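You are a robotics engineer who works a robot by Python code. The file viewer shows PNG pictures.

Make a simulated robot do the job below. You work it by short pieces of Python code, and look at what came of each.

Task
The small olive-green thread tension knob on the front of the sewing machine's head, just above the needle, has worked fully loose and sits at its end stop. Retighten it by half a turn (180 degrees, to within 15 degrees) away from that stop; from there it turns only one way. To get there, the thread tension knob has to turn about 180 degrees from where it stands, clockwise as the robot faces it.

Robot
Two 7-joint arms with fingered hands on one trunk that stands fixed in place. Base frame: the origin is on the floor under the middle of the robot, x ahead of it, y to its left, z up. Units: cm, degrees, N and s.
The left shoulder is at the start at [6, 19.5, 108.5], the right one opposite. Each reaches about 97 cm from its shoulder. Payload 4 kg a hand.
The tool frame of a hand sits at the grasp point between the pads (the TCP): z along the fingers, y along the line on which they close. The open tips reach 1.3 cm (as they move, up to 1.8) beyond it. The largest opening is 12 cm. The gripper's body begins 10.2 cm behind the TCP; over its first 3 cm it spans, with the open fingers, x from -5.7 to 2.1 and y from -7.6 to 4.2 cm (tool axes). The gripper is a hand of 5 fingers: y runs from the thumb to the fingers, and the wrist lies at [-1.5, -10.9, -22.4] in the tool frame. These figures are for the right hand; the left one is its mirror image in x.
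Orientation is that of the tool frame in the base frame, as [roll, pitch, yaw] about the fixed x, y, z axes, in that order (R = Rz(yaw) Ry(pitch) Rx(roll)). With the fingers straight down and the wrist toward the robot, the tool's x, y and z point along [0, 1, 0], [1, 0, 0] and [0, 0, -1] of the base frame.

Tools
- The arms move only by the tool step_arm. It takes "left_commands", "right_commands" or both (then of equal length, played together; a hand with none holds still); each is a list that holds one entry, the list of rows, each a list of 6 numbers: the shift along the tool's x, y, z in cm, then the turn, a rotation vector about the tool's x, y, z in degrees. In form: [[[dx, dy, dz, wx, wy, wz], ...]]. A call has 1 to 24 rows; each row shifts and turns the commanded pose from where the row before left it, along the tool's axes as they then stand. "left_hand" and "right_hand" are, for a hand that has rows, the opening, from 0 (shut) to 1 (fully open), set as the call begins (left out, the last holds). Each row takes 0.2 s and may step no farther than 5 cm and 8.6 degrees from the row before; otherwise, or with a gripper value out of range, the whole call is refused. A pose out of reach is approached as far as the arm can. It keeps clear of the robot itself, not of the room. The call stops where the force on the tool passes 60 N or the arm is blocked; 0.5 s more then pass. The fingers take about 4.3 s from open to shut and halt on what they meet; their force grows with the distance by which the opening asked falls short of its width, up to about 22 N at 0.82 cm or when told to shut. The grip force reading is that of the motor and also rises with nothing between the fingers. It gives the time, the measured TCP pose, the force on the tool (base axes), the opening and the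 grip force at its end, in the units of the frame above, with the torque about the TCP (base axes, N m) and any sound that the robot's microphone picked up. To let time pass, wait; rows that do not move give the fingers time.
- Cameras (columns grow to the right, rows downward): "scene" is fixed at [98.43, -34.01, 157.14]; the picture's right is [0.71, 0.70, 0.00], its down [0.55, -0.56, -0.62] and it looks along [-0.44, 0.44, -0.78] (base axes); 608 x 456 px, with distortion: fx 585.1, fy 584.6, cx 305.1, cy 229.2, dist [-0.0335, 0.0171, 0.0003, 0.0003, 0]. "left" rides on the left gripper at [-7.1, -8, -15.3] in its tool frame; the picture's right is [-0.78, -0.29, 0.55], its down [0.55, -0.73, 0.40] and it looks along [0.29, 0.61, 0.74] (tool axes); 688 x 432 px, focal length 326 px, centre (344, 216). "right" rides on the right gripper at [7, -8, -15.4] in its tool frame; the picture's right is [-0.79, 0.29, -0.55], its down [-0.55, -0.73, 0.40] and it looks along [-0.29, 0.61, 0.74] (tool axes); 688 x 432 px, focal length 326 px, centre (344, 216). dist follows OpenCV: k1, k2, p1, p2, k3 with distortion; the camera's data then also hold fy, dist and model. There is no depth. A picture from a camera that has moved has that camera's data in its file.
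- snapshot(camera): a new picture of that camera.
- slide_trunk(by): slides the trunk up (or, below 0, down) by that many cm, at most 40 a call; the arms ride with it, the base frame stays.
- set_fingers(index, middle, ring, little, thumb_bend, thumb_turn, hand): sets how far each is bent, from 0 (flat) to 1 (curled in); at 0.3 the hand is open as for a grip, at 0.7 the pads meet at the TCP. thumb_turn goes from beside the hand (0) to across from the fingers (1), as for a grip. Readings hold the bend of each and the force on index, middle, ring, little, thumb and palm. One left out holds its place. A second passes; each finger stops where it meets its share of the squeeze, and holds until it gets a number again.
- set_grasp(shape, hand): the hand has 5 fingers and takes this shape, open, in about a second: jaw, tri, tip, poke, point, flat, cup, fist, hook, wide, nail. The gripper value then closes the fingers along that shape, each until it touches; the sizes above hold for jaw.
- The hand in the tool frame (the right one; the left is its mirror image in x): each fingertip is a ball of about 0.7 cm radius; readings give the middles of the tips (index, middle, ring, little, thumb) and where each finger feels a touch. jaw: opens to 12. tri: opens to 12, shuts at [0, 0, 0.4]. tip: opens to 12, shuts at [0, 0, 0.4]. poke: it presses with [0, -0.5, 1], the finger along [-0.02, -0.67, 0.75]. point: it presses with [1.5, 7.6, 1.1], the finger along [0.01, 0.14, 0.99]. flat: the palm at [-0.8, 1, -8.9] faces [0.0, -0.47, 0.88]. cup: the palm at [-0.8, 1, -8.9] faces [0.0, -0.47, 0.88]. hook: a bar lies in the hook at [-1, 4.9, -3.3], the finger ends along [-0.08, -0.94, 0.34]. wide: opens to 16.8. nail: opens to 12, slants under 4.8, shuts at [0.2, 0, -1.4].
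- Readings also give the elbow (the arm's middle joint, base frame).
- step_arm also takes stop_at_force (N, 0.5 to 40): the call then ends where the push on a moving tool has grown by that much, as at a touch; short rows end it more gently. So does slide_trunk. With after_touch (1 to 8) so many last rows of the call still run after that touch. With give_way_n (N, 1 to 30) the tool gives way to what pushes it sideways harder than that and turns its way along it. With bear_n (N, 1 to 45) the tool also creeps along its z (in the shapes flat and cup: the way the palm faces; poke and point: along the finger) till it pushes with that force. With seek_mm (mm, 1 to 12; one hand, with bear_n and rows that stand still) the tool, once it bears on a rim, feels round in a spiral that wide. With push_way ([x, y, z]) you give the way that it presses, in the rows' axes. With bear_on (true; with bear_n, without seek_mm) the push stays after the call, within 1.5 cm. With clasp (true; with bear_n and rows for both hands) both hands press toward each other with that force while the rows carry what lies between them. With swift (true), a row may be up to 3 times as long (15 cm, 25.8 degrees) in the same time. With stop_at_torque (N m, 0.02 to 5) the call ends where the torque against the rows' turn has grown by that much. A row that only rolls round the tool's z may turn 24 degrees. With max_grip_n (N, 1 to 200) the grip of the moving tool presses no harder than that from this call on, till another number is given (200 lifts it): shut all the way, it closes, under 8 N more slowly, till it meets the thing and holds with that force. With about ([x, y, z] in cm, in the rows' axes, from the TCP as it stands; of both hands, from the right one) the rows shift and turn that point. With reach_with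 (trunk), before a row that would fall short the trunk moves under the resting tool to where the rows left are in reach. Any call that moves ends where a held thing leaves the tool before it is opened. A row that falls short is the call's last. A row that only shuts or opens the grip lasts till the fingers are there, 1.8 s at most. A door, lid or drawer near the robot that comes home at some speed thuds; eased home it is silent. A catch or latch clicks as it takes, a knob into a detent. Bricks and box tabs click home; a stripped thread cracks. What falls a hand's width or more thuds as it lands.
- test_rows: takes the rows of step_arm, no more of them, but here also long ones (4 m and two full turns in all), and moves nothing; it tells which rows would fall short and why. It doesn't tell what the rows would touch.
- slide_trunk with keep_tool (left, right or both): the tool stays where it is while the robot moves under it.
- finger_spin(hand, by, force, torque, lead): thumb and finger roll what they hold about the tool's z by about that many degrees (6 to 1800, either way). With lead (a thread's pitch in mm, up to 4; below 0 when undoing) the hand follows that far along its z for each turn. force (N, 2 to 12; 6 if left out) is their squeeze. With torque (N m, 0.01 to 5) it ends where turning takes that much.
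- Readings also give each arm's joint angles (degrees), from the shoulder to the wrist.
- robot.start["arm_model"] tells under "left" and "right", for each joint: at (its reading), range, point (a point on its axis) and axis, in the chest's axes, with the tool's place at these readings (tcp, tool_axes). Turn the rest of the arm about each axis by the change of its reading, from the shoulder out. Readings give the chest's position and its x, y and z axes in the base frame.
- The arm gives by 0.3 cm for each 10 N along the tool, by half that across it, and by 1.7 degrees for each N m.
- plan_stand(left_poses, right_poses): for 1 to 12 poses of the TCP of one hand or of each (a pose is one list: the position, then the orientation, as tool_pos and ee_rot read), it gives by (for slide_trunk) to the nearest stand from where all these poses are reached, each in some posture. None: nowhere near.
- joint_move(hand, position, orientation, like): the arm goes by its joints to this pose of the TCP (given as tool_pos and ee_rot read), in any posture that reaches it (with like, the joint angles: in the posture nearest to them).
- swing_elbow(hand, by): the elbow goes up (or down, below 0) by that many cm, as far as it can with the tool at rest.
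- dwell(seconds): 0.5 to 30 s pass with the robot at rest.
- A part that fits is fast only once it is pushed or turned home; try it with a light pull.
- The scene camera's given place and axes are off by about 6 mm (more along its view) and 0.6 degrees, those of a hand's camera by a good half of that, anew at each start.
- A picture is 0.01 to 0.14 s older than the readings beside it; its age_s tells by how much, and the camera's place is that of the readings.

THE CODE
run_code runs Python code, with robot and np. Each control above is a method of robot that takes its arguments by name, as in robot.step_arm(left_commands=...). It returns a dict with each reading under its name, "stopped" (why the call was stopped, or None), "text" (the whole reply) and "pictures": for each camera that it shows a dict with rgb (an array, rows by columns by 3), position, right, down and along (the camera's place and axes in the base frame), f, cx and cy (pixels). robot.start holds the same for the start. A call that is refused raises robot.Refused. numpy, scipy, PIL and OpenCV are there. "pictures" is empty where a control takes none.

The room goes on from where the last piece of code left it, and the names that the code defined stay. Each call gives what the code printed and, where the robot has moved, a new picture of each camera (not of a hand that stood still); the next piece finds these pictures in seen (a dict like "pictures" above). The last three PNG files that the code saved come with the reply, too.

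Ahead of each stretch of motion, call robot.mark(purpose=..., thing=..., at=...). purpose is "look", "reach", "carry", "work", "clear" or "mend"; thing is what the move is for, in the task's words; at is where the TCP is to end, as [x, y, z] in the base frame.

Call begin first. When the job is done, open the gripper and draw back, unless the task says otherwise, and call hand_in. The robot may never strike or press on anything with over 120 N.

Request:
begin()

```text
The code runs in /workdir/runs/start0.
clock: 0.0
left_tool_pos: [53.66, 18.1, 102.28]
left_ee_rot: [-179.9, 0.0, 90.0]
left_force: [0.0, 0.7, 0.1]
left_moment: [0.01, -0.01, 0.01]
left_opening: 11.98
left_finger_force: 0.1
left_shape: jaw
left_bend: [0.3, 0.3, 0.3, 0.3, 0.3, 0.97]
left_finger forces: [0.1, 0.0, 0.0, 0.0, 0.1, 0.0]
left_fingertips: [[-0.65, 6.73, 0.47], [1.07, 6.68, 0.47], [2.75, 6.89, -0.03], [4.3, 6.86, -1.83], [-0.05, -6.75, 0.25]]
left_joint angles: [-11.9, 3.5, -0.8, 134.5, -75.1, 23.4, 70.8]
left_elbow: [11.54, 30.48, 141.76]
right_tool_pos: [50.02, -18.59, 105.96]
right_ee_rot: [-179.8, 0.0, 90.1]
right_force: [0.8, -0.2, 0.4]
right_moment: [-0.01, -0.02, 0.0]
right_opening: 11.97
right_finger_force: 0.1
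right_shape: jaw
right_bend: [0.3, 0.3, 0.3, 0.3, 0.3, 0.97]
right_finger forces: [0.0, 0.1, 0.1, 0.0, 0.1, 0.1]
right_fingertips: [[0.56, 6.68, 0.47], [-1.12, 6.69, 0.46], [-2.83, 6.86, 0.04], [-4.3, 6.88, -1.76], [0.02, -6.74, 0.13]]
right_joint angles: [-4.0, -4.8, 11.4, 136.5, -61.1, 28.0, 59.5]
right_elbow: [6.53, -30.77, 142.2]
trunk travel left (down, up): [-50.7, 8.3]
chest position: [0.16, -0.01, 108.5]
chest axes: [[1.0, -0.0002, -0.0011], [0.0002, 1.0, 0.0], [0.0011, 0.0, 1.0]]
at 0 s; pictures: scene, right, left
```

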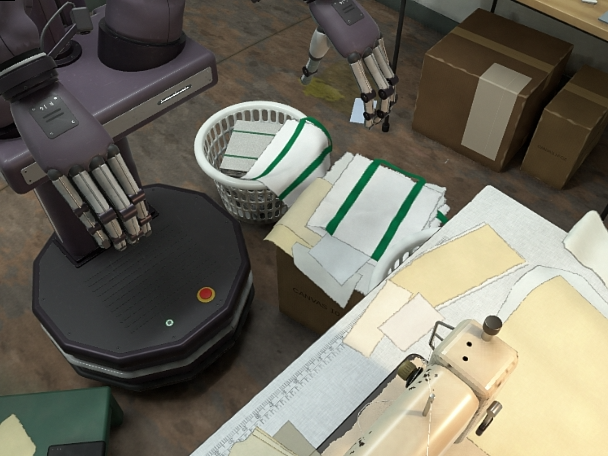

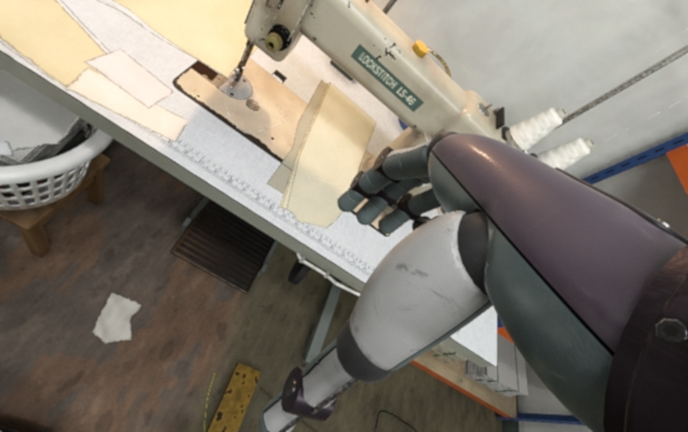

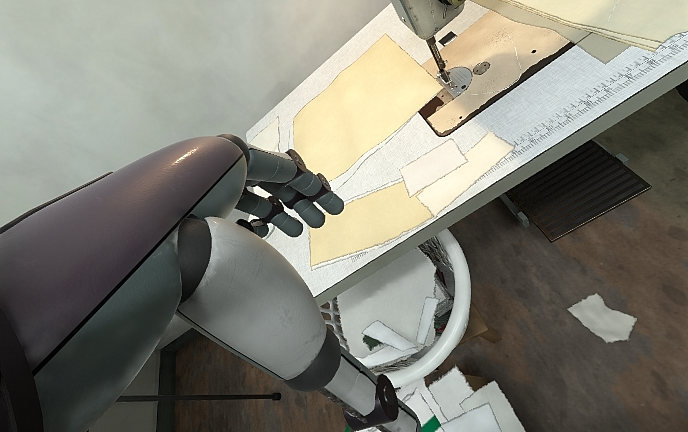

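```python
from PIL import Image
import cv2
P=robot.start['pictures']
for k,v in P.items():
    print(k,{a:b for a,b in v.items() if a!='rgb'})
print(robot.start['arm_model'])
def crop(p,box,s,name):
    im=Image.fromarray(np.asarray(p['rgb']).astype(np.uint8)).crop(box)
    im=im.resize((im.width*s,im.height*s),Image.BICUBIC); im.save(name)
crop(P['scene'],(370,300,530,440),6,'a.png')
crop(P['right'],(210,0,350,110),7,'b.png')
crop(P['left'],(380,0,520,110),7,'c.png')
```

```text
scene {'position': array([ 98.43, -34.01, 157.14]), 'right': array([0.7115, 0.7027, 0.    ]), 'down': array([ 0.5489, -0.5558, -0.6243]), 'along': array([-0.4387,  0.4442, -0.7812]), 'f': 585.1, 'cx': 305.1, 'cy': 229.2, 'fy': 584.6, 'dist': array([-0.0335,  0.0171,  0.0003,  0.0003,  0.    ]), 'model': 'radial', 'age_s': 0.057}
right {'position': array([ 41.98, -11.6 , 121.33]), 'right': array([ 0.2916, -0.7862,  0.5448]), 'down': array([-0.7355, -0.5485, -0.3978]), 'along': array([ 0.6116, -0.2847, -0.7381]), 'f': 325.8, 'cx': 344.0, 'cy': 216.0, 'age_s': 0.023}
left {'position': array([ 45.73,  10.93, 117.7 ]), 'right': array([-0.2935, -0.7842, -0.5467]), 'down': array([-0.7351,  0.5508, -0.3953]), 'along': array([ 0.6112,  0.2859, -0.738 ]), 'f': 325.8, 'cx': 344.0, 'cy': 216.0, 'age_s': 0.029}
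{'left': {'at': [-11.89, 3.48, -0.78, 134.54, -75.07, 23.41, 70.81], 'range': [[-129.0, 129.0], [-84.0, 118.0], [-147.0, 147.0], [2.0, 147.0], [-164.0, 164.0], [-115.0, 115.0], [-172.0, 172.0]], 'point': [[5.89, 13.77, -15.58], [5.88, 19.47, 0.03], [6.49, 22.96, 9.99], [11.62, 30.35, 33.26], [21.81, 26.46, 28.42], [42.5, 19.56, 16.39], [46.72, 19.56, 10.8]], 'axis': [[-0.0011, 0.3429, 0.9394], [0.2065, 0.9192, -0.3353], [-0.0584, -0.3305, -0.942], [0.1931, 0.9221, -0.3355], [-0.6572, 0.3754, 0.6536], [0.7537, 0.3286, 0.5692], [-0.6027, 0.0002, 0.798]], 'slides': [False, False, False, False, False, False, False], 'tcp': [53.39, 18.05, -5.97], 'tool_axes': [[0.0002, 1.0, -0.0001], [1.0, -0.0002, 0.0011], [0.0011, -0.0001, -1.0]]}, 'right': {'at': [-4.04, -4.81, 11.42, 136.53, -61.12, 27.97, 59.45], 'range': [[-129.0, 129.0], [-84.0, 118.0], [-147.0, 147.0], [2.0, 147.0], [-164.0, 164.0], [-115.0, 115.0], [-172.0, 172.0]], 'point': [[5.89, -13.76, -15.58], [5.88, -19.46, 0.04], [4.98, -23.13, 9.91], [6.51, -30.86, 33.58], [17.09, -26.57, 30.11], [38.92, -20.13, 19.98], [43.13, -20.13, 14.39]], 'axis': [[0.0011, 0.3429, -0.9394], [-0.0708, 0.937, 0.342], [-0.0847, -0.3472, 0.934], [-0.2662, 0.9111, 0.3146], [0.7221, 0.4047, -0.5611], [-0.6877, 0.5082, -0.5185], [0.6024, 0.0008, -0.7982]], 'slides': [False, False, False, False, False, False, False], 'tcp': [49.79, -18.61, -2.38], 'tool_axes': [[-0.0006, 1.0, 0.0006], [1.0, 0.0006, 0.0007], [0.0007, 0.0006, -1.0]]}}
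at 0 s; pictures: a.png, b.png, c.png
```

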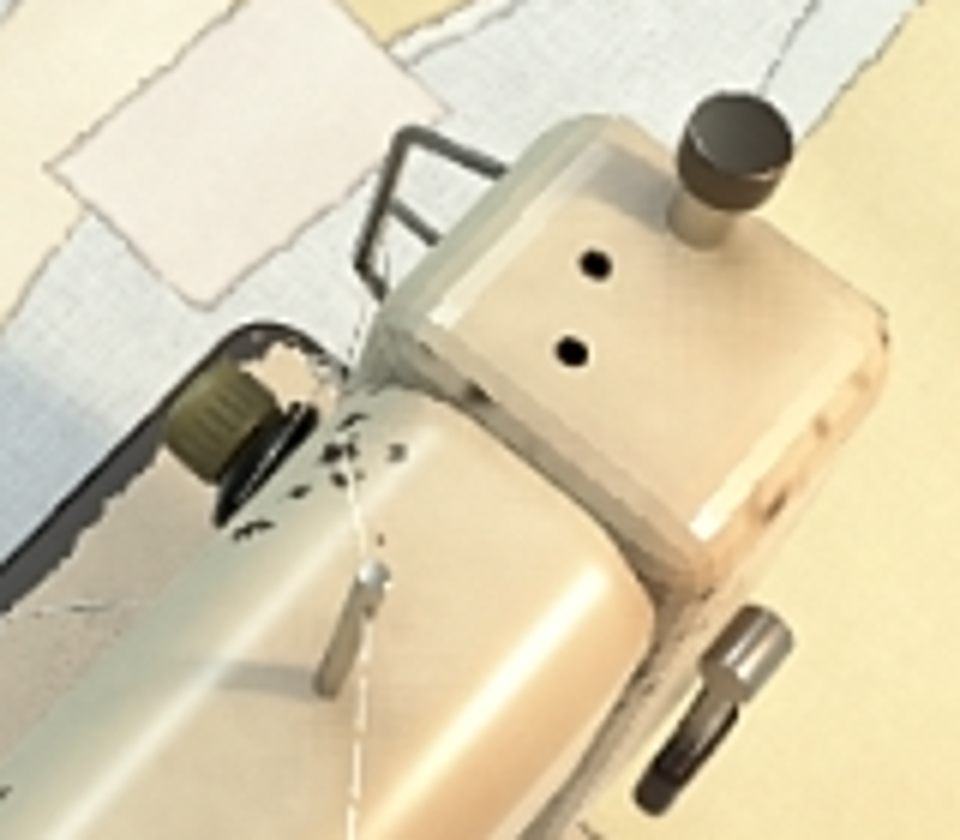

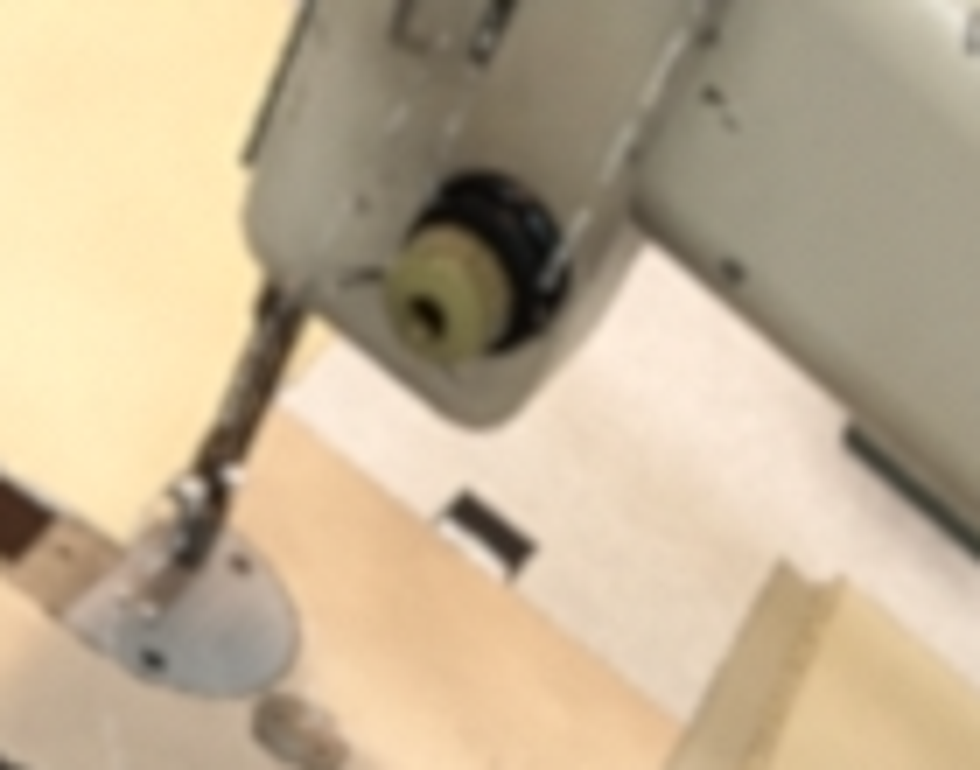

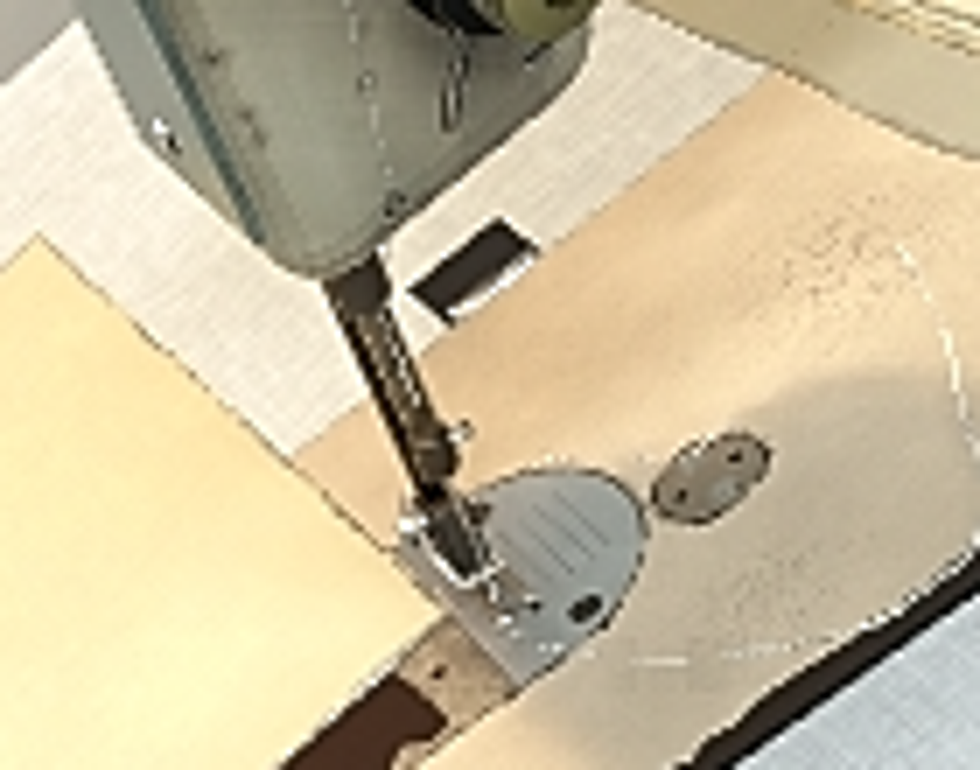

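```python
from scipy.spatial.transform import Rotation as Rot
np.set_printoptions(precision=2,suppress=True,linewidth=160)
def ray(p,u,v):
    if 'dist' in p:
        K=np.array([[p['f'],0,p['cx']],[0,p['fy'],p['cy']],[0,0,1]])
        x,y=cv2.undistortPoints(np.array([[[u,v]]],float),K,np.array(p['dist']))[0,0]
    else:
        x,y=(u-p['cx'])/p['f'],(v-p['cy'])/p['f']
    d=x*np.array(p['right'])+y*np.array(p['down'])+np.array(p['along'])
    return np.array(p['position']),d/np.linalg.norm(d)
def proj(p,X):
    X=np.atleast_2d(X)-np.array(p['position'])
    c=np.stack([X@p['right'],X@p['down'],X@p['along']],1)
    if 'dist' in p:
        K=np.array([[p['f'],0,p['cx']],[0,p['fy'],p['cy']],[0,0,1]])
        return cv2.projectPoints(c,np.zeros(3),np.zeros(3),K,np.array(p['dist']))[0][:,0]
    return np.stack([p['cx']+p['f']*c[:,0]/c[:,2],p['cy']+p['f']*c[:,1]/c[:,2]],1)
def tri(rays):
    A=np.zeros((3,3));b=np.zeros(3)
    for o,d in rays:
        M=np.eye(3)-np.outer(d,d);A+=M;b+=M@o
    X=np.linalg.solve(A,b)
    return X,np.array([np.linalg.norm(np.cross(X-o,d)) for o,d in rays])
def onz(p,u,v,z):
    o,d=ray(p,u,v);return o+d*(z-o[2])/d[2]
S,Rr,L=P['scene'],P['right'],P['left']
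print('knob front',tri([ray(S,370+195/6,300+398/6),ray(Rr,210+432/7,310/7)]))
print('knob front',tri([ray(S,370+195/6,300+398/6),ray(Rr,210+432/7,310/7),ray(L,380+555/7,-5/7)]))
print('plate screw',tri([ray(Rr,210+152/7,659/7),ray(L,380+586/7,608/7)]))
print('oval',tri([ray(Rr,210+298/7,735/7),ray(L,380+711/7,477/7)]))
print('hinge',tri([ray(Rr,210+490/7,530/7),ray(L,380+470/7,268/7)]))
print('pink corner',tri([ray(S,370+205/6,300+308/6),ray(Rr,149,108),ray(L,467,161)]))
for p,pts in ((S,[(190,455),(290,365),(375,287),(488,186)]),(Rr,[(0,52),(120,124),(280,228),(360,280)]),(L,[(316,297),(440,217),(560,141),(687,62)])):
    print([onz(p,u,v,76) for u,v in pts])
for k in P:
    crop(P[k],(0,0,P[k]['rgb'].shape[1],P[k]['rgb'].shape[0]),2,k+'.png')
```

```text
knob front (array([84.92, -3.45, 91.46]), array([0.07, 0.07]))
knob front (array([84.98, -3.34, 91.36]), array([0.16, 0.08, 0.16]))
plate screw (array([87.21, -0.6 , 76.75]), array([0.09, 0.09]))
oval (array([88.14, -4.35, 76.78]), array([0.1, 0.1]))
hinge (array([99.87, -4.56, 76.65]), array([0.08, 0.08]))
pink corner (array([78.62,  7.04, 71.98]), array([1.09, 1.01, 1.52]))
[array([ 69.39, -26.93,  76.  ]), array([69.58, -8.02, 76.  ]), array([69.62, 11.54, 76.  ]), array([70.13, 43.91, 76.  ])]
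[array([69.43, 21.86, 76.  ]), array([70.02,  7.01, 76.  ]), array([ 69.78, -19.53,  76.  ]), array([ 69.62, -36.35,  76.  ])]
[array([69.7 , 36.83, 76.  ]), array([69.93, 13.55, 76.  ]), array([69.93, -3.97, 76.  ]), array([ 69.77, -18.68,  76.  ])]
at 0 s; pictures: scene.png, right.png, left.png
```

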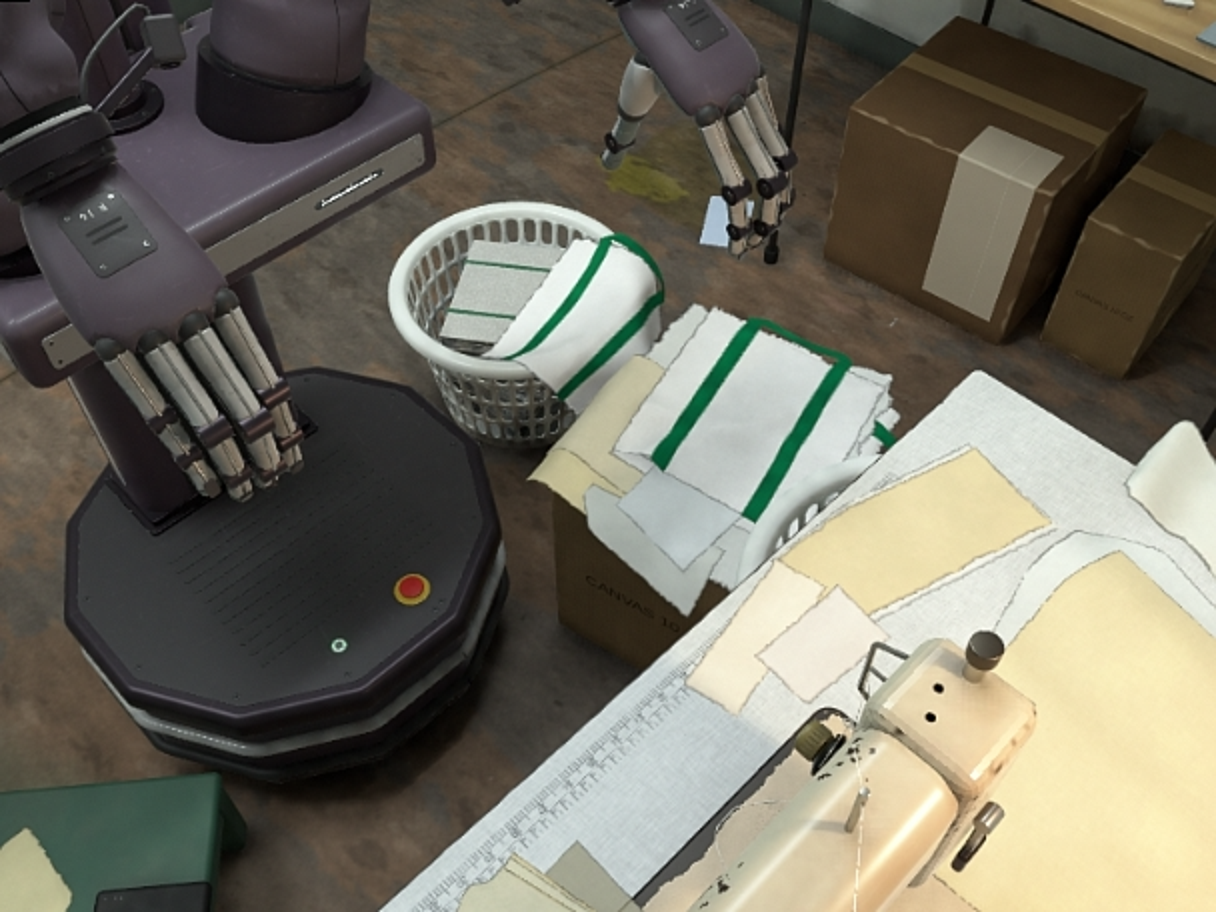

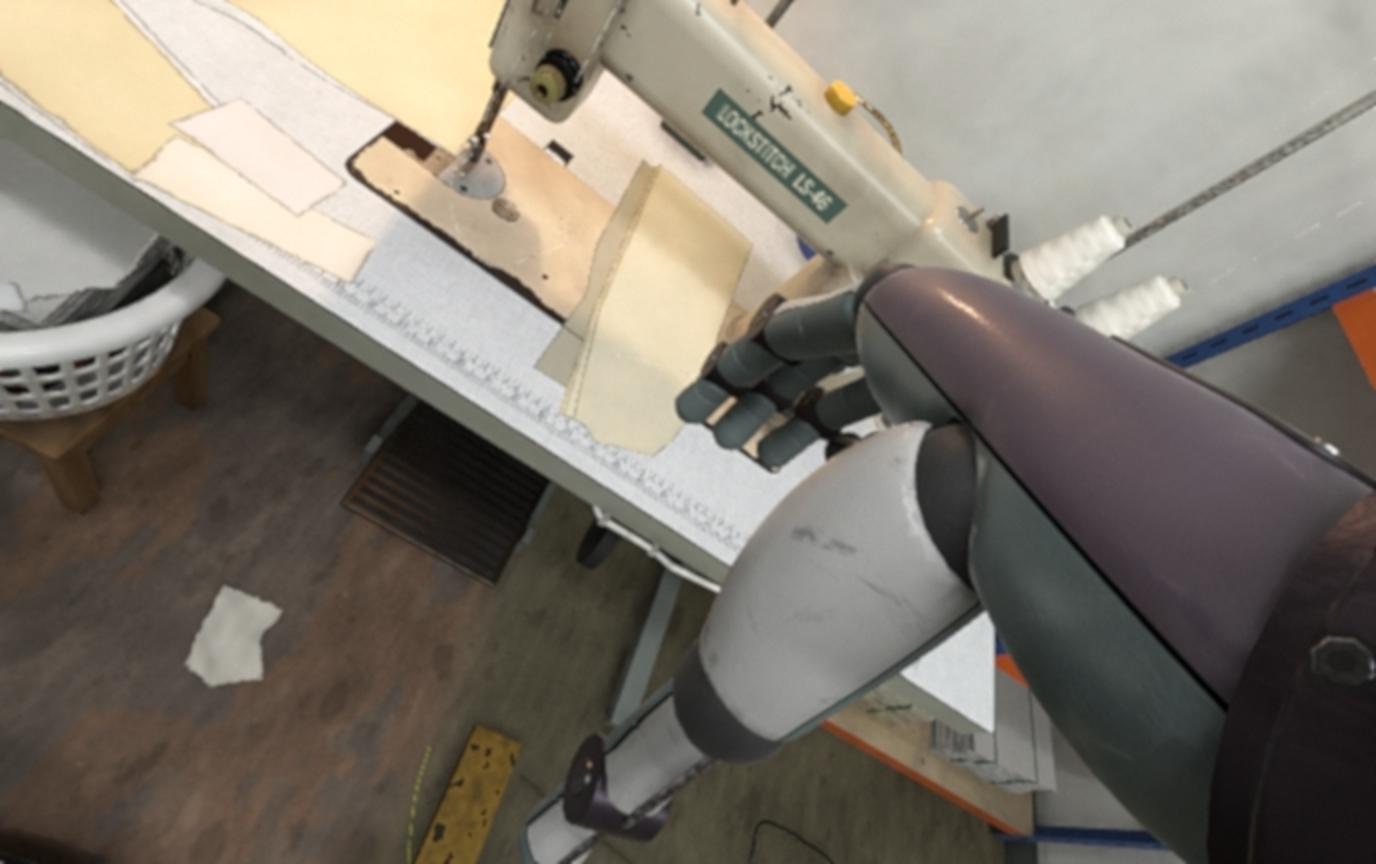

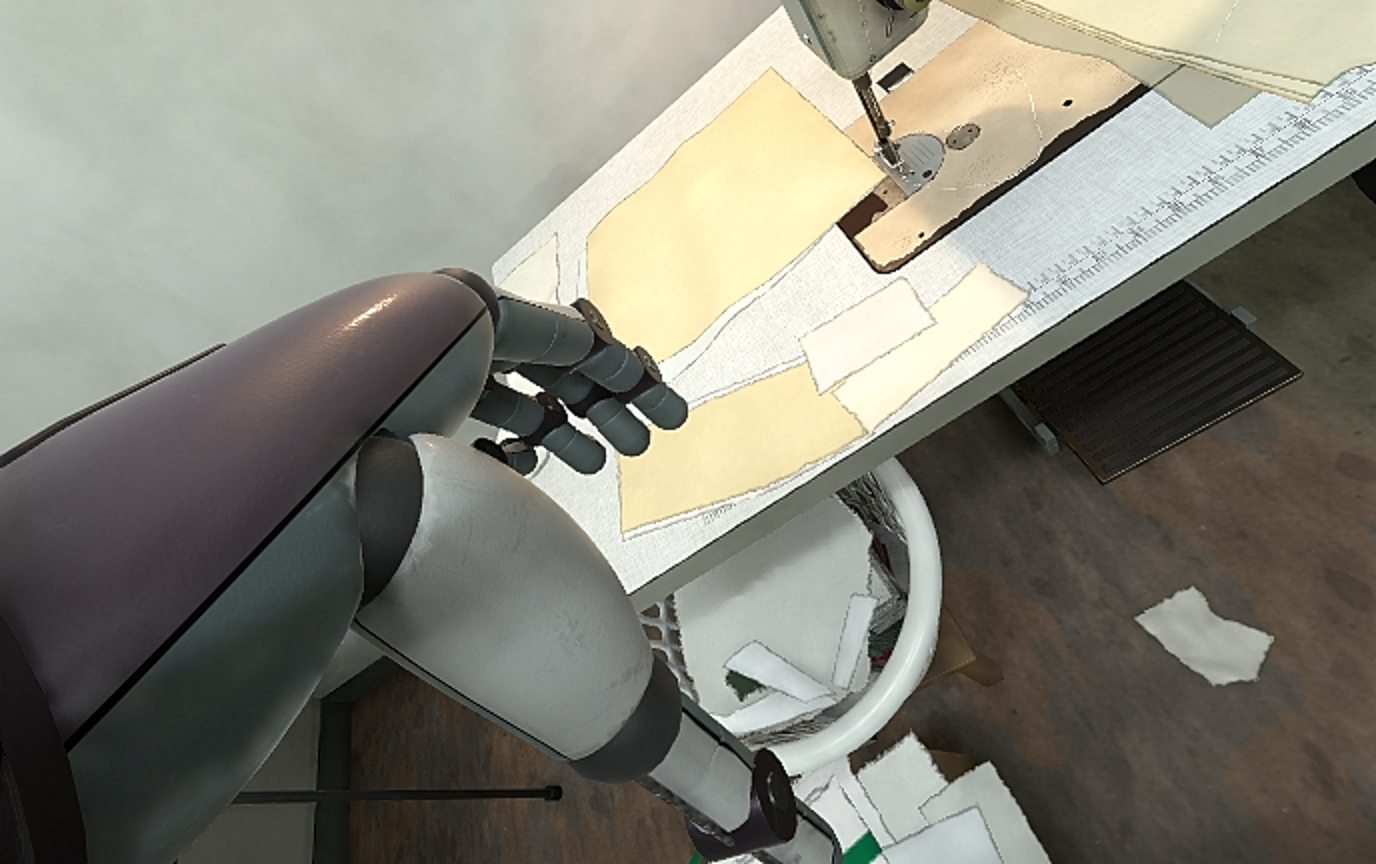

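```python
print({k:v for k,v in robot.start.items() if k not in('pictures','text','arm_model')})
def Rroll(a):
    R0=np.array([[0,1,0],[0,0,1],[1,0,0]],float).T
    return Rot.from_rotvec([np.radians(a),0,0]).as_matrix()@R0
def eul(R): return Rot.from_matrix(R).as_euler('xyz',degrees=True)
def Rof(e): return Rot.from_euler('xyz',e,degrees=True).as_matrix()
def rows_from(poses):
    out=[]
    for (p0,R0),(p1,R1) in zip(poses[:-1],poses[1:]):
        out.append([float(x) for x in np.r_[R0.T@(p1-p0),Rot.from_matrix(R0.T@R1).as_rotvec(degrees=True)]])
    return out
K0=np.array([85.3,-3.4,91.4])
for h in('right','left'):
    p0=np.array(robot.start[h+'_tool_pos']);R0=Rof(robot.start[h+'_ee_rot'])
    for a in(-170,-135,-90,-45,0,45,90):
        poses=[(p0,R0),(K0-[8,0,0],Rroll(a)),(K0,Rroll(a))]+[(K0,Rroll(a+d)) for d in range(15,181,15)]+[(K0-[10,0,0],Rroll(a+180))]
        try:
            r=robot.test_rows(**{h+'_commands':[rows_from(poses)]})
            print(h,a,r['text'])
        except robot.Refused as e: print(h,a,'refused',e)
```

```text
{'stopped': None, 'clock': 0.0, 'left_tool_pos': [53.66, 18.1, 102.28], 'left_ee_rot': [-179.9, 0.0, 90.0], 'left_force': [0.0, 0.7, 0.1], 'left_moment': [0.01, -0.01, 0.01], 'left_opening': 11.98, 'left_finger_force': 0.1, 'left_shape': 'jaw', 'left_bend': [0.3, 0.3, 0.3, 0.3, 0.3, 0.97], 'left_finger forces': [0.1, 0.0, 0.0, 0.0, 0.1, 0.0], 'left_fingertips': [[-0.65, 6.73, 0.47], [1.07, 6.68, 0.47], [2.75, 6.89, -0.03], [4.3, 6.86, -1.83], [-0.05, -6.75, 0.25]], 'left_joint angles': [-11.9, 3.5, -0.8, 134.5, -75.1, 23.4, 70.8], 'left_elbow': [11.54, 30.48, 141.76], 'right_tool_pos': [50.02, -18.59, 105.96], 'right_ee_rot': [-179.8, 0.0, 90.1], 'right_force': [0.8, -0.2, 0.4], 'right_moment': [-0.01, -0.02, 0.0], 'right_opening':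 11.97, 'right_finger_force': 0.1, 'right_shape': 'jaw', 'right_bend': [0.3, 0.3, 0.3, 0.3, 0.3, 0.97], 'right_finger forces': [0.0, 0.1, 0.1, 0.0, 0.1, 0.1], 'right_fingertips': [[0.56, 6.68, 0.47], [-1.12, 6.69, 0.46], [-2.83, 6.86, 0.04], [-4.3, 6.88, -1.76], [0.02, -6.74, 0.13]], 'right_joint angles': [-4.0, -4.8, 11.4, 136.5, -61.1, 28.0, 59.5], 'right_elbow': [6.53, -30.77, 142.2], 'trunk travel left (down, up)': [-50.7, 8.3], 'chest position': [0.16, -0.01, 108.5], 'chest axes': [[1.0, -0.0002, -0.0011], [0.0002, 1.0, 0.0], [0.0011, 0.0, 1.0]]}
right -170 every row is in reach
right fingertips at the last pose, as now bent (base frame): [[75.7, -4.0, 98.3], [75.7, -5.7, 98.0], [75.2, -7.4, 97.8], [73.4, -8.9, 97.6], [75.5, -2.3, 85.0]]
right -135 right hand would fall short: row 2, 3, 4, 5, 6, 7, 8, 9, 10, 11, 12, 13, 14, 15 (row 2: joint 1, 2 at its end (1 is at the shoulder); short by 3.6 cm and 0.0 degrees; another posture of the arm reaches the last pose; with reach_with the robot looks for a place from which the rows are in reach)
right fingertips at the last pose, as now bent (base frame): [[75.7, -7.8, 96.7], [75.7, -9.0, 95.5], [75.2, -10.2, 94.4], [73.4, -11.4, 93.4], [75.5, 1.3, 86.9]]
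right -90 right hand would fall short: row 1, 2, 3, 4, 5, 6, 7, 8, 9, 10, 11, 12, 13, 14, 15 (row 1: joint 1, 2 at its end (1 is at the shoulder); short by 2.3 cm and 8.0 degrees; another posture of the arm reaches the last pose; with reach_with the robot looks for a place from which the rows are in reach)
right fingertips at the last pose, as now bent (base frame): [[75.7, -10.1, 92.2], [75.8, -10.1, 90.5], [75.3, -10.2, 88.8], [73.5, -10.3, 87.3], [75.5, 3.3, 91.6]]
right -45 right hand would fall short: row 1, 2, 3, 4, 5, 6, 7, 8, 9, 10, 11, 12, 13, 14, 15 (row 1: joint 1, 2 at its end (1 is at the shoulder); short by 5.4 cm and 15.0 degrees; another posture of the arm reaches the last pose; with reach_with the robot looks for a place from which the rows are in reach)
right fingertips at the last pose, as now bent (base frame): [[75.8, -8.6, 87.3], [75.8, -7.4, 86.1], [75.3, -6.3, 84.8], [73.5, -5.3, 83.7], [75.4, 1.3, 96.3]]
right 0 right hand would fall short: row 1, 2, 3, 4, 5, 6, 7, 8, 9, 10, 11, 12, 13, 14, 15 (row 1: joint 1, 2 at its end (1 is at the shoulder); short by 6.0 cm and 16.0 degrees; another posture of the arm reaches the last pose; with reach_with the robot looks for a place from which the rows are in reach)
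right fingertips at the last pose, as now bent (base frame): [[75.8, -4.0, 84.9], [75.8, -2.3, 84.9], [75.3, -0.6, 84.8], [73.5, 0.9, 84.7], [75.4, -3.5, 98.3]]
right 45 right hand would fall short: row 1, 2, 3, 4, 5, 6, 7, 8, 9, 10, 11, 12, 13, 14, 15 (row 1: joint 1, 2 at its end (1 is at the shoulder); short by 4.6 cm and 13.0 degrees; another posture of the arm reaches the last pose; with reach_with the robot looks for a place from which the rows are in reach)
right fingertips at the last pose, as now bent (base frame): [[75.8, 0.9, 86.4], [75.8, 2.1, 87.6], [75.3, 3.3, 88.8], [73.5, 4.5, 89.7], [75.4, -8.2, 96.3]]
right 90 right hand would fall short: row 1, 2, 3, 4, 5, 6, 7, 8, 9, 10, 11, 12, 13, 14, 15 (row 1: joint 1, 2 at its end (1 is at the shoulder); short by 1.3 cm and 4.0 degrees; another posture of the arm reaches the last pose; with reach_with the robot looks for a place from which the rows are in reach)
right fingertips at the last pose, as now bent (base frame): [[75.8, 3.3, 91.0], [75.8, 3.2, 92.7], [75.3, 3.3, 94.4], [73.5, 3.5, 95.9], [75.4, -10.1, 91.6]]
left -170 every row is in reach
left fingertips at the last pose, as now bent (base frame): [[75.7, -5.2, 98.1], [75.7, -3.5, 98.4], [75.1, -1.9, 98.8], [73.3, -0.4, 99.2], [75.4, -2.3, 85.0]]
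left -135 every row is in reach
left fingertips at the last pose, as now bent (base frame): [[75.7, -8.6, 95.9], [75.7, -7.4, 97.1], [75.1, -6.3, 98.4], [73.3, -5.3, 99.5], [75.4, 1.3, 86.9]]
left -90 every row is in reach
left fingertips at the last pose, as now bent (base frame): [[75.7, -10.2, 91.0], [75.7, -10.2, 92.7], [75.2, -10.3, 94.4], [73.4, -10.4, 95.9], [75.4, 3.2, 91.6]]
left -45 every row is in reach
left fingertips at the last pose, as now bent (base frame): [[75.7, -7.8, 86.5], [75.7, -9.0, 87.7], [75.2, -10.2, 88.8], [73.4, -11.4, 89.8], [75.4, 1.3, 96.4]]
left 0 every row is in reach
left fingertips at the last pose, as now bent (base frame): [[75.7, -2.9, 84.9], [75.7, -4.6, 84.9], [75.2, -6.3, 84.8], [73.4, -7.8, 84.7], [75.4, -3.5, 98.3]]
left 45 every row is in reach
left fingertips at the last pose, as now bent (base frame): [[75.7, 1.7, 87.3], [75.7, 0.5, 86.1], [75.2, -0.6, 84.8], [73.4, -1.6, 83.7], [75.4, -8.2, 96.4]]
left 90 left hand would fall short: row 14, 15 (row 14: joint 2, 5 at its end (1 is at the shoulder); short by 0.2 cm and 8.0 degrees; another posture of the arm reaches the last pose; with reach_with the robot looks for a place from which the rows are in reach)
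left fingertips at the last pose, as now bent (base frame): [[75.7, 3.2, 92.2], [75.7, 3.2, 90.5], [75.2, 3.3, 88.8], [73.4, 3.4, 87.3], [75.4, -10.2, 91.6]]
at 0 s; pictures: scene
```

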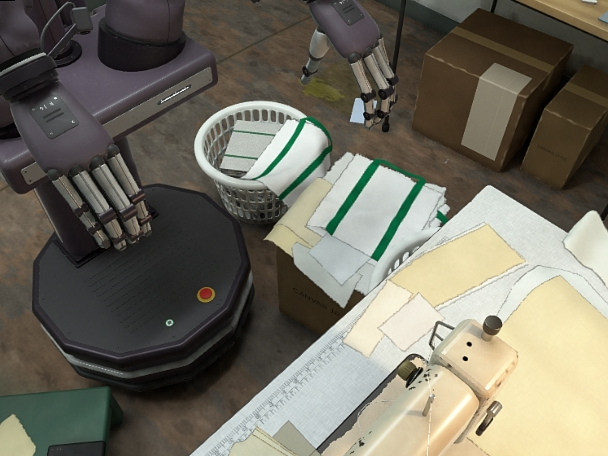

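```python
AM=robot.start['arm_model']
def fk(h,q,chest=np.array([0.16,-0.01,108.5])):
    m=AM[h];R=np.eye(3);t=np.zeros(3);pts=[];ax=[]
    for i in range(7):
        p=np.array(m['point'][i]);a=np.array(m['axis'][i])
        pts.append(R@p+t+chest);ax.append(R@a)
        Ri=Rot.from_rotvec(a*np.radians(q[i]-m['at'][i])).as_matrix()
        t=t+R@(p-Ri@p);R=R@Ri
    return R@np.array(m['tcp'])+t+chest,R@np.array(m['tool_axes']).T,np.array(pts),np.array(ax)
def ik(h,q,p,Rt,chest=np.array([0.16,-0.01,108.5]),n=15):
    q=np.array(q,float);rg=np.array(AM[h]['range']);mid=rg.mean(1);hw=(rg[:,1]-rg[:,0])/2
    for it in range(n):
        pp,RR,pts,ax=fk(h,q,chest)
        e=np.r_[(p-pp)/30,Rot.from_matrix(Rt@RR.T).as_rotvec()]
        J=np.vstack([np.cross(ax,pp-pts).T/30,ax.T])
        Ji=J.T@np.linalg.inv(J@J.T+1e-4*np.eye(6))
        g=-((q-mid)/hw)**5*0.02
        q=np.clip(q+np.degrees(Ji@e+(np.eye(7)-Ji@J)@g),rg[:,0],rg[:,1])
    return q,np.linalg.norm(e)
def interp(a,b,n):
    rv=Rot.from_matrix(a[1].T@b[1]).as_rotvec()
    return [(a[0]+(b[0]-a[0])*s,a[1]@Rot.from_rotvec(rv*s).as_matrix()) for s in np.linspace(0,1,n+1)[1:]]
h='left'
p0=np.array(robot.start[h+'_tool_pos']);R0=Rof(robot.start[h+'_ee_rot'])
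for a in(55,65,70,75,80):
    poses=[(p0,R0),(K0-[8,0,0],Rroll(a)),(K0,Rroll(a))]+[(K0,Rroll(a+d)) for d in list(range(15,181,15))+[190]]+[(K0-[10,0,0],Rroll(a+190))]
    r=robot.test_rows(**{h+'_commands':[rows_from(poses)]});print(a,r['text'].split('\n')[0])
a=70
q=np.array(AM[h]['at'])
for p,R in interp((p0,R0),(K0-[8,0,0],Rroll(a)),14)+[(K0,Rroll(a+d)) for d in range(0,196,15)]:
    q,e=ik(h,q,p,R);_,_,pts,_=fk(h,q)
    print(q.round(0),round(e,3),'elb',pts[3].round(0),'wr',pts[5].round(0),'cam',(p+R@[-7.1,-8,-15.3]).round(0))
```

```text
55 left hand would fall short: row 16 (row 16: the arm would meet the other arm; short by 1.3 cm and 0.0 degrees; another posture of the arm reaches the last pose; with reach_with the robot looks for a place from which the rows are in reach)
65 left hand would fall short: row 16 (row 16: the arm would meet the other arm; short by 0.7 cm and 0.0 degrees; another posture of the arm reaches the last pose; with reach_with the robot looks for a place from which the rows are in reach)
70 left hand would fall short: row 16 (row 16: joint 2, 5 at its end (1 is at the shoulder); short by 8.1 cm and 1.0 degrees; another posture of the arm reaches the last pose; with reach_with the robot looks for a place from which the rows are in reach)
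75 left hand would fall short: row 15, 16 (row 15: joint 2, 5 at its end (1 is at the shoulder); short by 0.3 cm and 3.0 degrees; another posture of the arm reaches the last pose; with reach_with the robot looks for a place from which the rows are in reach)
80 left hand would fall short: row 15, 16 (row 15: joint 2, 5 at its end (1 is at the shoulder); short by 0.2 cm and 8.0 degrees; another posture of the arm reaches the last pose; with reach_with the robot looks for a place from which the rows are in reach)
[ -11.    6.   -3.  136. -103.   21.   91.] 0.0 elb [ 13.  30. 142.] wr [ 42.  17. 123.] cam [ 45.   9. 115.]
[ -10.    9.   -4.  136. -127.   23.  108.] 0.0 elb [ 15.  30. 141.] wr [ 42.  15. 121.] cam [ 45.   7. 113.]
[  -7.   13.   -1.  135. -143.   28.  117.] 0.0 elb [ 18.  30. 140.] wr [ 42.  14. 118.] cam [ 45.   6. 111.]
[  -4.   18.    2.  134. -154.   34.  121.] 0.0 elb [ 20.  30. 139.] wr [ 42.  12. 116.] cam [ 46.   5. 108.]
[  -1.   23.    5.  133. -162.   42.  122.] 0.0 elb [ 23.  29. 138.] wr [ 42.  11. 113.] cam [ 46.   4. 105.]
[   5.   29.   11.  131. -164.   50.  118.] 0.083 elb [ 26.  30. 136.] wr [ 43.  10. 111.] cam [ 47.   3. 102.]
[  10.   36.   17.  129. -164.   57.  112.] 0.216 elb [ 29.  31. 132.] wr [ 44.   9. 108.] cam [ 48.   2. 100.]
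[   9.   41.   15.  126. -164.   62.  110.] 0.372 elb [ 32.  31. 130.] wr [ 45.   8. 105.] cam [49.  2. 97.]
[  -3.   43.    1.  124. -164.   67.  117.] 0.512 elb [ 33.  26. 131.] wr [ 46.   8. 102.] cam [50.  2. 94.]
[ -30.   50.  -31.  120. -164.   71.  136.] 0.553 elb [ 32.  14. 132.] wr [ 47.   8. 100.] cam [52.  1. 91.]
[ -59.   78.  -67.  115. -164.   74.  170.] 0.339 elb [ 27.  -5. 123.] wr [49.  7. 97.] cam [54.  1. 89.]
[ -60.   91.  -73.  110. -164.   76.  172.] 0.183 elb [ 27.  -8. 117.] wr [51.  7. 94.] cam [57.  1. 86.]
[ -58.   98.  -75.  104. -164.   80.  172.] 0.077 elb [ 27.  -9. 113.] wr [53.  7. 92.] cam [59.  2. 84.]
[ -54.  102.  -77.   97. -164.   83.  168.] 0.016 elb [ 29.  -8. 110.] wr [55.  7. 89.] cam [62.  2. 82.]
[ -44.  104.  -82.   77. -164.   73.  169.] 0.014 elb [ 33.  -3. 107.] wr [63.  7. 89.] cam [70.  2. 82.]
[ -47.  112.  -96.   79. -164.   67.  172.] 0.078 elb [ 31.  -5. 104.] wr [63.  7. 92.] cam [70.  4. 84.]
[ -49.  118. -107.   81. -164.   63.  172.] 0.224 elb [ 30.  -6. 101.] wr [63.  6. 95.] cam [70.  6. 86.]
[ -50.  118. -115.   83. -164.   62.  172.] 0.559 elb [ 29.  -7. 102.] wr [ 63.   5. 101.] cam [70.  7. 88.]
[ -51.  118. -122.   87. -164.   63.  172.] 0.91 elb [ 29.  -7. 103.] wr [ 62.   6. 107.] cam [70.  7. 91.]
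[ -50.  118. -131.   94. -164.   68.  172.] 1.289 elb [ 29.  -7. 103.] wr [ 60.   8. 113.] cam [70.  7. 94.]
[ -50.  118. -137.  101. -164.   72.  169.] 1.587 elb [ 29.  -7. 103.] wr [ 57.  11. 118.] cam [70.  6. 96.]
[ -45.  118. -147.  106. -164.   77.  166.] 1.812 elb [ 31.  -5. 103.] wr [ 54.  14. 123.] cam [70.  4. 99.]
[ -46.   79.  -55.   71. -164.   -5.   18.] 0.083 elb [ 32.  -1. 121.] wr [ 63.  -7. 102.] cam [ 70.   2. 101.]
[ -53.   90.  -70.   69. -155.  -14.   11.] 0.0 elb [ 30.  -5. 116.] wr [ 63.  -9. 101.] cam [ 70.  -0. 102.]
[ -55.  101.  -84.   65. -150.  -23.    8.] 0.0 elb [ 29.  -8. 111.] wr [ 63. -12.  99.] cam [ 70.  -3. 102.]
[ -55.  111.  -96.   61. -150.  -31.    6.] 0.0 elb [ 28.  -8. 106.] wr [ 63. -13.  96.] cam [ 70.  -6. 102.]
[ -53.  117. -107.   56. -152.  -38.    5.] 0.0 elb [ 28.  -8. 102.] wr [ 63. -14.  94.] cam [ 70.  -8. 101.]
[ -50.  118. -112.   49. -162.  -43.    5.] 0.109 elb [ 29.  -7. 102.] wr [ 64. -14.  93.] cam [ 70. -11.  99.]
at 0 s; pictures: scene
```

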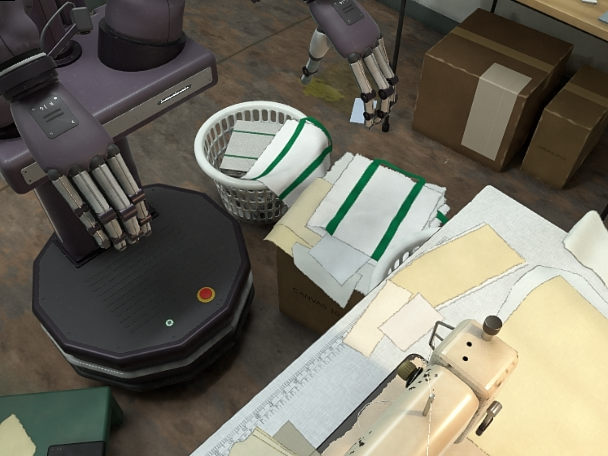

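```python
from scipy.optimize import least_squares
def best(h,p,Rt,sgn,chest=np.array([0.16,-0.01,108.5]),tries=5,seed=0):
    rg=np.array(AM[h]['range']);mid=rg.mean(1);hw=(rg[:,1]-rg[:,0])/2
    rs=np.random.RandomState(seed);b=None
    lo=rg[:,0].copy();hi=rg[:,1].copy()
    if sgn>0: lo[5]=0
    else: hi[5]=0
    def f(q):
        pp,RR,pts,ax=fk(h,q,chest)
        return np.r_[(p-pp),30*Rot.from_matrix(Rt@RR.T).as_rotvec(),0.3*((q-mid)/hw)**3]
    for t in range(tries):
        q=np.array([0,50,0,80,-150+300*t/(tries-1),40*sgn,rs.uniform(-100,100)])
        s=least_squares(f,q,bounds=(lo,hi),max_nfev=40)
        if b is None or s.cost<b.cost:b=s
    return b.x,np.linalg.norm(b.fun[:6])
import time;t=time.time()
for h in('right',):
  for sgn in(-1,1):
    for a in range(60,301,30):
        q,e=best(h,K0,Rroll(a),sgn,tries=3)
        print(h,sgn,a,q.round(0),round(e,2),fk(h,q)[2][3].round(0))
print(time.time()-t)
h='right'
p0=np.array(robot.start[h+'_tool_pos']);R0=Rof(robot.start[h+'_ee_rot'])
for a in(90,100,110,120,135,150):
    poses=[(p0,R0),(K0-[8,0,0],Rroll(a)),(K0,Rroll(a))]+[(K0,Rroll(a+d)) for d in list(range(15,181,15))+[190]]+[(K0-[10,0,0],Rroll(a+190))]
    r=robot.test_rows(**{h+'_commands':[rows_from(poses)]});print(a,r['text'].split('\n')[0])
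```

```text
right -1 60 [-26.  93. -15.  45.  55. -80.  21.] 0.0 [ 38.  -4. 108.]
right -1 90 [-27.  87. -13.  47.  70. -71.  37.] 0.0 [ 38.  -4. 112.]
right -1 120 [-23.  78.  -4.  53.  75. -61.  52.] 0.0 [ 39.  -8. 117.]
right -1 150 [-13.  70.  12.  61.  74. -50.  67.] 0.0 [ 39. -15. 120.]
right -1 180 [  2.  66.  30.  67.  68. -38.  80.] 0.0 [ 40. -23. 119.]
right -1 210 [ 18.  70.  48.  72.  61. -25.  94.] 0.0 [ 39. -30. 115.]
right -1 240 [ -19.   63.  -15.   89.  -29.  -39. -105.] 0.0 [ 37. -15. 124.]
right -1 270 [  2.  65.   9.  88. -40. -51. -95.] 0.0 [ 40. -24. 119.]
right -1 300 [ 20.  76.  33.  85. -53. -58. -86.] 0.0 [ 40. -30. 110.]
right 1 60 [ -37.   97.  -46.   68. -105.   71. -131.] 0.0 [ 35.   0. 109.]
right 1 90 [ -38.   89.  -38.   71.  -99.   61. -116.] 0.0 [ 35.   0. 113.]
right 1 120 [-41.  82. -38.  78. -94.  43. -97.] 0.0 [ 34.  -0. 118.]
right 1 150 [ -40.   74.  -39.   84. -104.   23.  -68.] 0.0 [ 34.  -2. 122.]
right 1 180 [  -5.   62.    8.   87. -135.   33.  -58.] 0.0 [ 39. -21. 122.]
right 1 210 [-24.  63. -28.  72. 119.  14.  95.] 0.0 [ 37. -13. 125.]
right 1 240 [ 13.  64.  20.  72. 118.  18.  77.] 0.0 [ 39. -29. 118.]
right 1 270 [29. 78. 44. 68. 97. 25. 96.] 0.0 [ 38. -35. 108.]
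right 1 300 [ 28.  85.  43.  63. 100.  46. 114.] 0.0 [ 38. -33. 104.]
2.1906211376190186
90 right hand would fall short: row 1, 2, 3, 4, 5, 6, 7, 8, 9, 10, 11, 12, 13, 14, 15, 16 (row 1: joint 1, 2 at its end (1 is at the shoulder); short by 1.3 cm and 4.0 degrees; another posture of the arm reaches the last pose; with reach_with the robot looks for a place from which the rows are in reach)
100 right hand would fall short: row 1, 2, 3, 4, 5, 6, 7, 8, 9, 10, 11, 12, 13, 14, 15, 16 (row 1: joint 1, 2 at its end (1 is at the shoulder); short by 0.4 cm and 1.0 degrees; another posture of the arm reaches the last pose; with reach_with the robot looks for a place from which the rows are in reach)
110 right hand would fall short: row 2, 3, 4, 5, 6, 7, 8, 9, 10, 11, 12, 13, 14, 15, 16 (row 2: joint 1, 2 at its end (1 is at the shoulder); short by 6.9 cm and 0.0 degrees; another posture of the arm reaches the last pose; with reach_with the robot looks for a place from which the rows are in reach)
120 right hand would fall short: row 2, 3, 4, 5, 6, 7, 8, 9, 10, 11, 12, 13, 14, 15, 16 (row 2: joint 1, 2 at its end (1 is at the shoulder); short by 5.1 cm and 0.0 degrees; another posture of the arm reaches the last pose; with reach_with the robot looks for a place from which the rows are in reach)
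135 right hand would fall short: row 2, 3, 4, 5, 6, 7, 8, 9, 10, 11, 12, 13, 14, 15, 16 (row 2: joint 1, 2 at its end (1 is at the shoulder); short by 2.9 cm and 0.0 degrees; another posture of the arm reaches the last pose; with reach_with the robot looks for a place from which the rows are in reach)
150 right hand would fall short: row 2, 3, 4, 5, 6, 7, 8, 9, 10, 11, 12, 13, 14, 15, 16 (row 2: joint 1, 2, 5 at its end (1 is at the shoulder); short by 1.8 cm and 0.0 degrees; another posture of the arm reaches the last pose; with reach_with the robot looks for a place from which the rows are in reach)
at 0 s; pictures: scene
```

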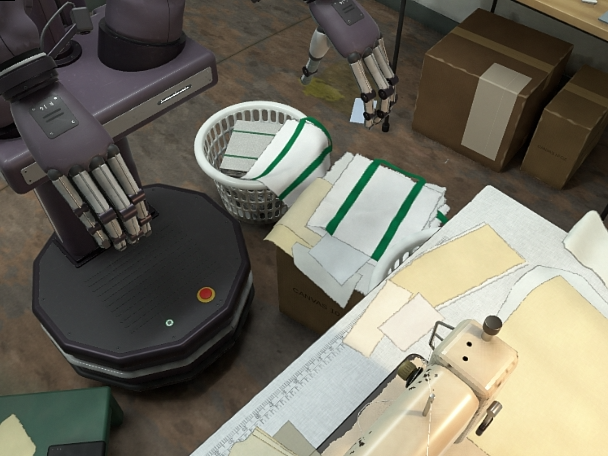

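```python
h='left'
for dz in(0,12):
  ch=np.array([0.16,-0.01,108.5-dz])
  for sgn in(-1,1):
    for a in range(30,271,30):
        q,e=best(h,K0,Rroll(a),sgn,ch,tries=4)
        print(h,dz,sgn,a,q.round(0),round(e,2),fk(h,q,ch)[2][3].round(0))
p0=np.array(robot.start[h+'_tool_pos']);R0=Rof(robot.start[h+'_ee_rot'])
for dz in (0,10,20):
  K=K0+[0,0,dz]
  for a in(50,60,70,80,90):
    poses=[(p0,R0),(K-[8,0,0],Rroll(a)),(K,Rroll(a))]+[(K,Rroll(a+d)) for d in list(range(15,181,15))+[190]]+[(K-[4,0,0],Rroll(a+190)),(K-[14,-6,-5],Rroll(a+160))]
    r=robot.test_rows(**{h+'_commands':[rows_from(poses)]});print(dz,a,r['text'].split('\n')[0][:150])
print(r.keys())
```

```text
left 0 -1 30 [  6.  87.  28.  71. -41. -78. -65.] 0.0 [ 41.  21. 107.]
left 0 -1 60 [  8.  78.  27.  80. -44. -61. -87.] 0.0 [ 41.  24. 111.]
left 0 -1 90 [-17.  70.  -8.  83. -27. -56. -87.] 0.0 [ 39.  14. 120.]
left 0 -1 120 [-35.  72. -31.  84. -21. -41. -92.] 0.0 [ 35.   5. 122.]
left 0 -1 150 [  9.  73.  46.  67.  60. -28.  98.] 0.0 [ 40.  25. 115.]
left 0 -1 180 [ -7.  71.  26.  60.  74. -40.  80.] 0.0 [ 40.  17. 118.]
left 0 -1 210 [-18.  76.  13.  50.  78. -53.  62.] 0.0 [ 39.  10. 117.]
left 0 -1 240 [-26.  85.   1.  40.  77. -65.  44.] 0.0 [ 38.   5. 113.]
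left 0 -1 270 [-27.  95.  -1.  32.  64. -75.  27.] 0.01 [ 37.   2. 108.]
left 0 1 30 [ 19.  98.  44.  52. 112.  63. 127.] 0.0 [39. 25. 98.]
left 0 1 60 [ 22.  89.  42.  60. 107.  46. 108.] 0.0 [ 40.  29. 103.]
left 0 1 90 [ 22.  82.  43.  66. 109.  26.  84.] 0.0 [ 40.  30. 107.]
left 0 1 120 [ -4.  65.   2.  70. 131.  24.  81.] 0.0 [ 40.  21. 120.]
left 0 1 150 [-31.  68. -30.  66. 117.   9. 104.] 0.0 [ 36.   8. 124.]
left 0 1 180 [ -23.   66.  -10.   81. -124.   26.  -50.] 0.0 [ 37.  11. 123.]
left 0 1 210 [-40.  78. -30.  75. -90.  32. -83.] 0.0 [ 34.   1. 120.]
left 0 1 240 [ -42.   88.  -34.   66.  -83.   49. -108.] 0.0 [ 34.  -2. 115.]
left 0 1 270 [ -38.   95.  -34.   58.  -93.   65. -126.] 0.01 [ 35.  -1. 110.]
left 12 -1 30 [ 12.  75.  42.  83. -39. -69. -75.] 0.0 [ 41.  26. 101.]
left 12 -1 60 [  4.  63.  26.  87. -33. -57. -85.] 0.0 [ 39.  24. 109.]
left 12 -1 90 [-28.  58. -18.  88. -26. -51. -77.] 0.0 [ 35.  12. 116.]
left 12 -1 120 [-43.  62. -38.  88. -31. -36. -79.] 0.0 [ 31.   5. 117.]
left 12 -1 150 [-51.  66. -48.  86. -43. -18. -81.] 0.0 [ 29.   1. 116.]
left 12 -1 180 [ -3.  64.  40.  59.  79. -49.  65.] 0.0 [ 39.  20. 110.]
left 12 -1 210 [-18.  66.  20.  52.  82. -59.  51.] 0.0 [ 38.  12. 111.]
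left 12 -1 240 [-29.  73.  -0.  46.  84. -66.  36.] 0.0 [ 36.   6. 109.]
left 12 -1 270 [-35.  80. -15.  43.  80. -71.  23.] 0.0 [ 35.   2. 106.]
left 12 1 30 [ 23.  90.  56.  65. 114.  54. 116.] 0.0 [40. 29. 91.]
left 12 1 60 [ 26.  82.  55.  70. 111.  35.  99.] 0.0 [39. 32. 95.]
left 12 1 90 [ 19.  68.  43.  73. 120.  21.  83.] 0.0 [ 39.  31. 103.]
left 12 1 120 [ -6.  54.   7.  71. 115.  12.  98.] 0.0 [ 36.  22. 115.]
left 12 1 150 [   8.   60.   37.   87. -131.   30.  -56.] 0.0 [ 38.  26. 110.]
left 12 1 180 [-34.  57. -18.  84. -97.  20. -71.] 0.0 [ 33.  10. 118.]
left 12 1 210 [ -43.   66.  -27.   77.  -80.   36. -101.] 0.0 [ 32.   3. 115.]
left 12 1 240 [ -46.   75.  -34.   71.  -80.   49. -118.] 0.0 [ 32.  -1. 110.]
left 12 1 270 [ -47.   83.  -41.   68.  -87.   59. -131.] 0.01 [ 32.  -3. 106.]
0 50 every row is in reach
0 60 every row is in reach
0 70 left hand would fall short: row 16, 17 (row 16: joint 2, 5 at its end (1 is at the shoulder); short by 2.1 cm and 1.0 degrees; another posture of the 
0 80 left hand would fall short: row 15, 16, 17 (row 15: joint 2, 5 at its end (1 is at the shoulder); short by 0.2 cm and 8.0 degrees; another posture of 
0 90 left hand would fall short: row 14, 15, 16, 17 (row 14: joint 2, 5 at its end (1 is at the shoulder); short by 0.2 cm and 8.0 degrees; another posture
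10 50 left hand would fall short: row 16, 17 (row 16: the arm would meet the other arm; short by 1.2 cm and 0.0 degrees; another posture of the arm reaches 
10 60 left hand would fall short: row 16, 17 (row 16: the arm would meet the other arm; short by 0.4 cm and 0.0 degrees; another posture of the arm reaches 
10 70 left hand would fall short: row 17 (row 17: the arm would meet the other arm; short by 5.7 cm and 14.0 degrees; another posture of the arm reaches the
10 80 left hand would fall short: row 16, 17 (row 16: the arm would meet the other arm; short by 3.5 cm and 0.0 degrees; another posture of the arm reaches 
10 90 left hand would fall short: row 15, 16, 17 (row 15: the arm would meet the other arm; short by 0.0 cm and 9.0 degrees; another posture of the arm reac
20 50 every row is in reach
20 60 left hand would fall short: row 16, 17 (row 16: the arm would meet the other arm; short by 1.4 cm and 0.0 degrees; another posture of the arm reaches 
20 70 left hand would fall short: row 16, 17 (row 16: the arm would meet the other arm; short by 1.6 cm and 0.0 degrees; another posture of the arm reaches 
20 80 left hand would fall short: row 16, 17 (row 16: the arm would meet the other arm; short by 1.5 cm and 0.0 degrees; another posture of the arm reaches 
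20 90 left hand would fall short: row 16, 17 (row 16: the arm would meet the other arm; short by 0.9 cm and 0.0 degrees; another posture of the arm reaches 
dict_keys(['stopped', 'text', 'left hand would fall short', 'left fingertips at the last pose, as now bent (base frame)', 'pictures'])
at 0 s; pictures: scene
```

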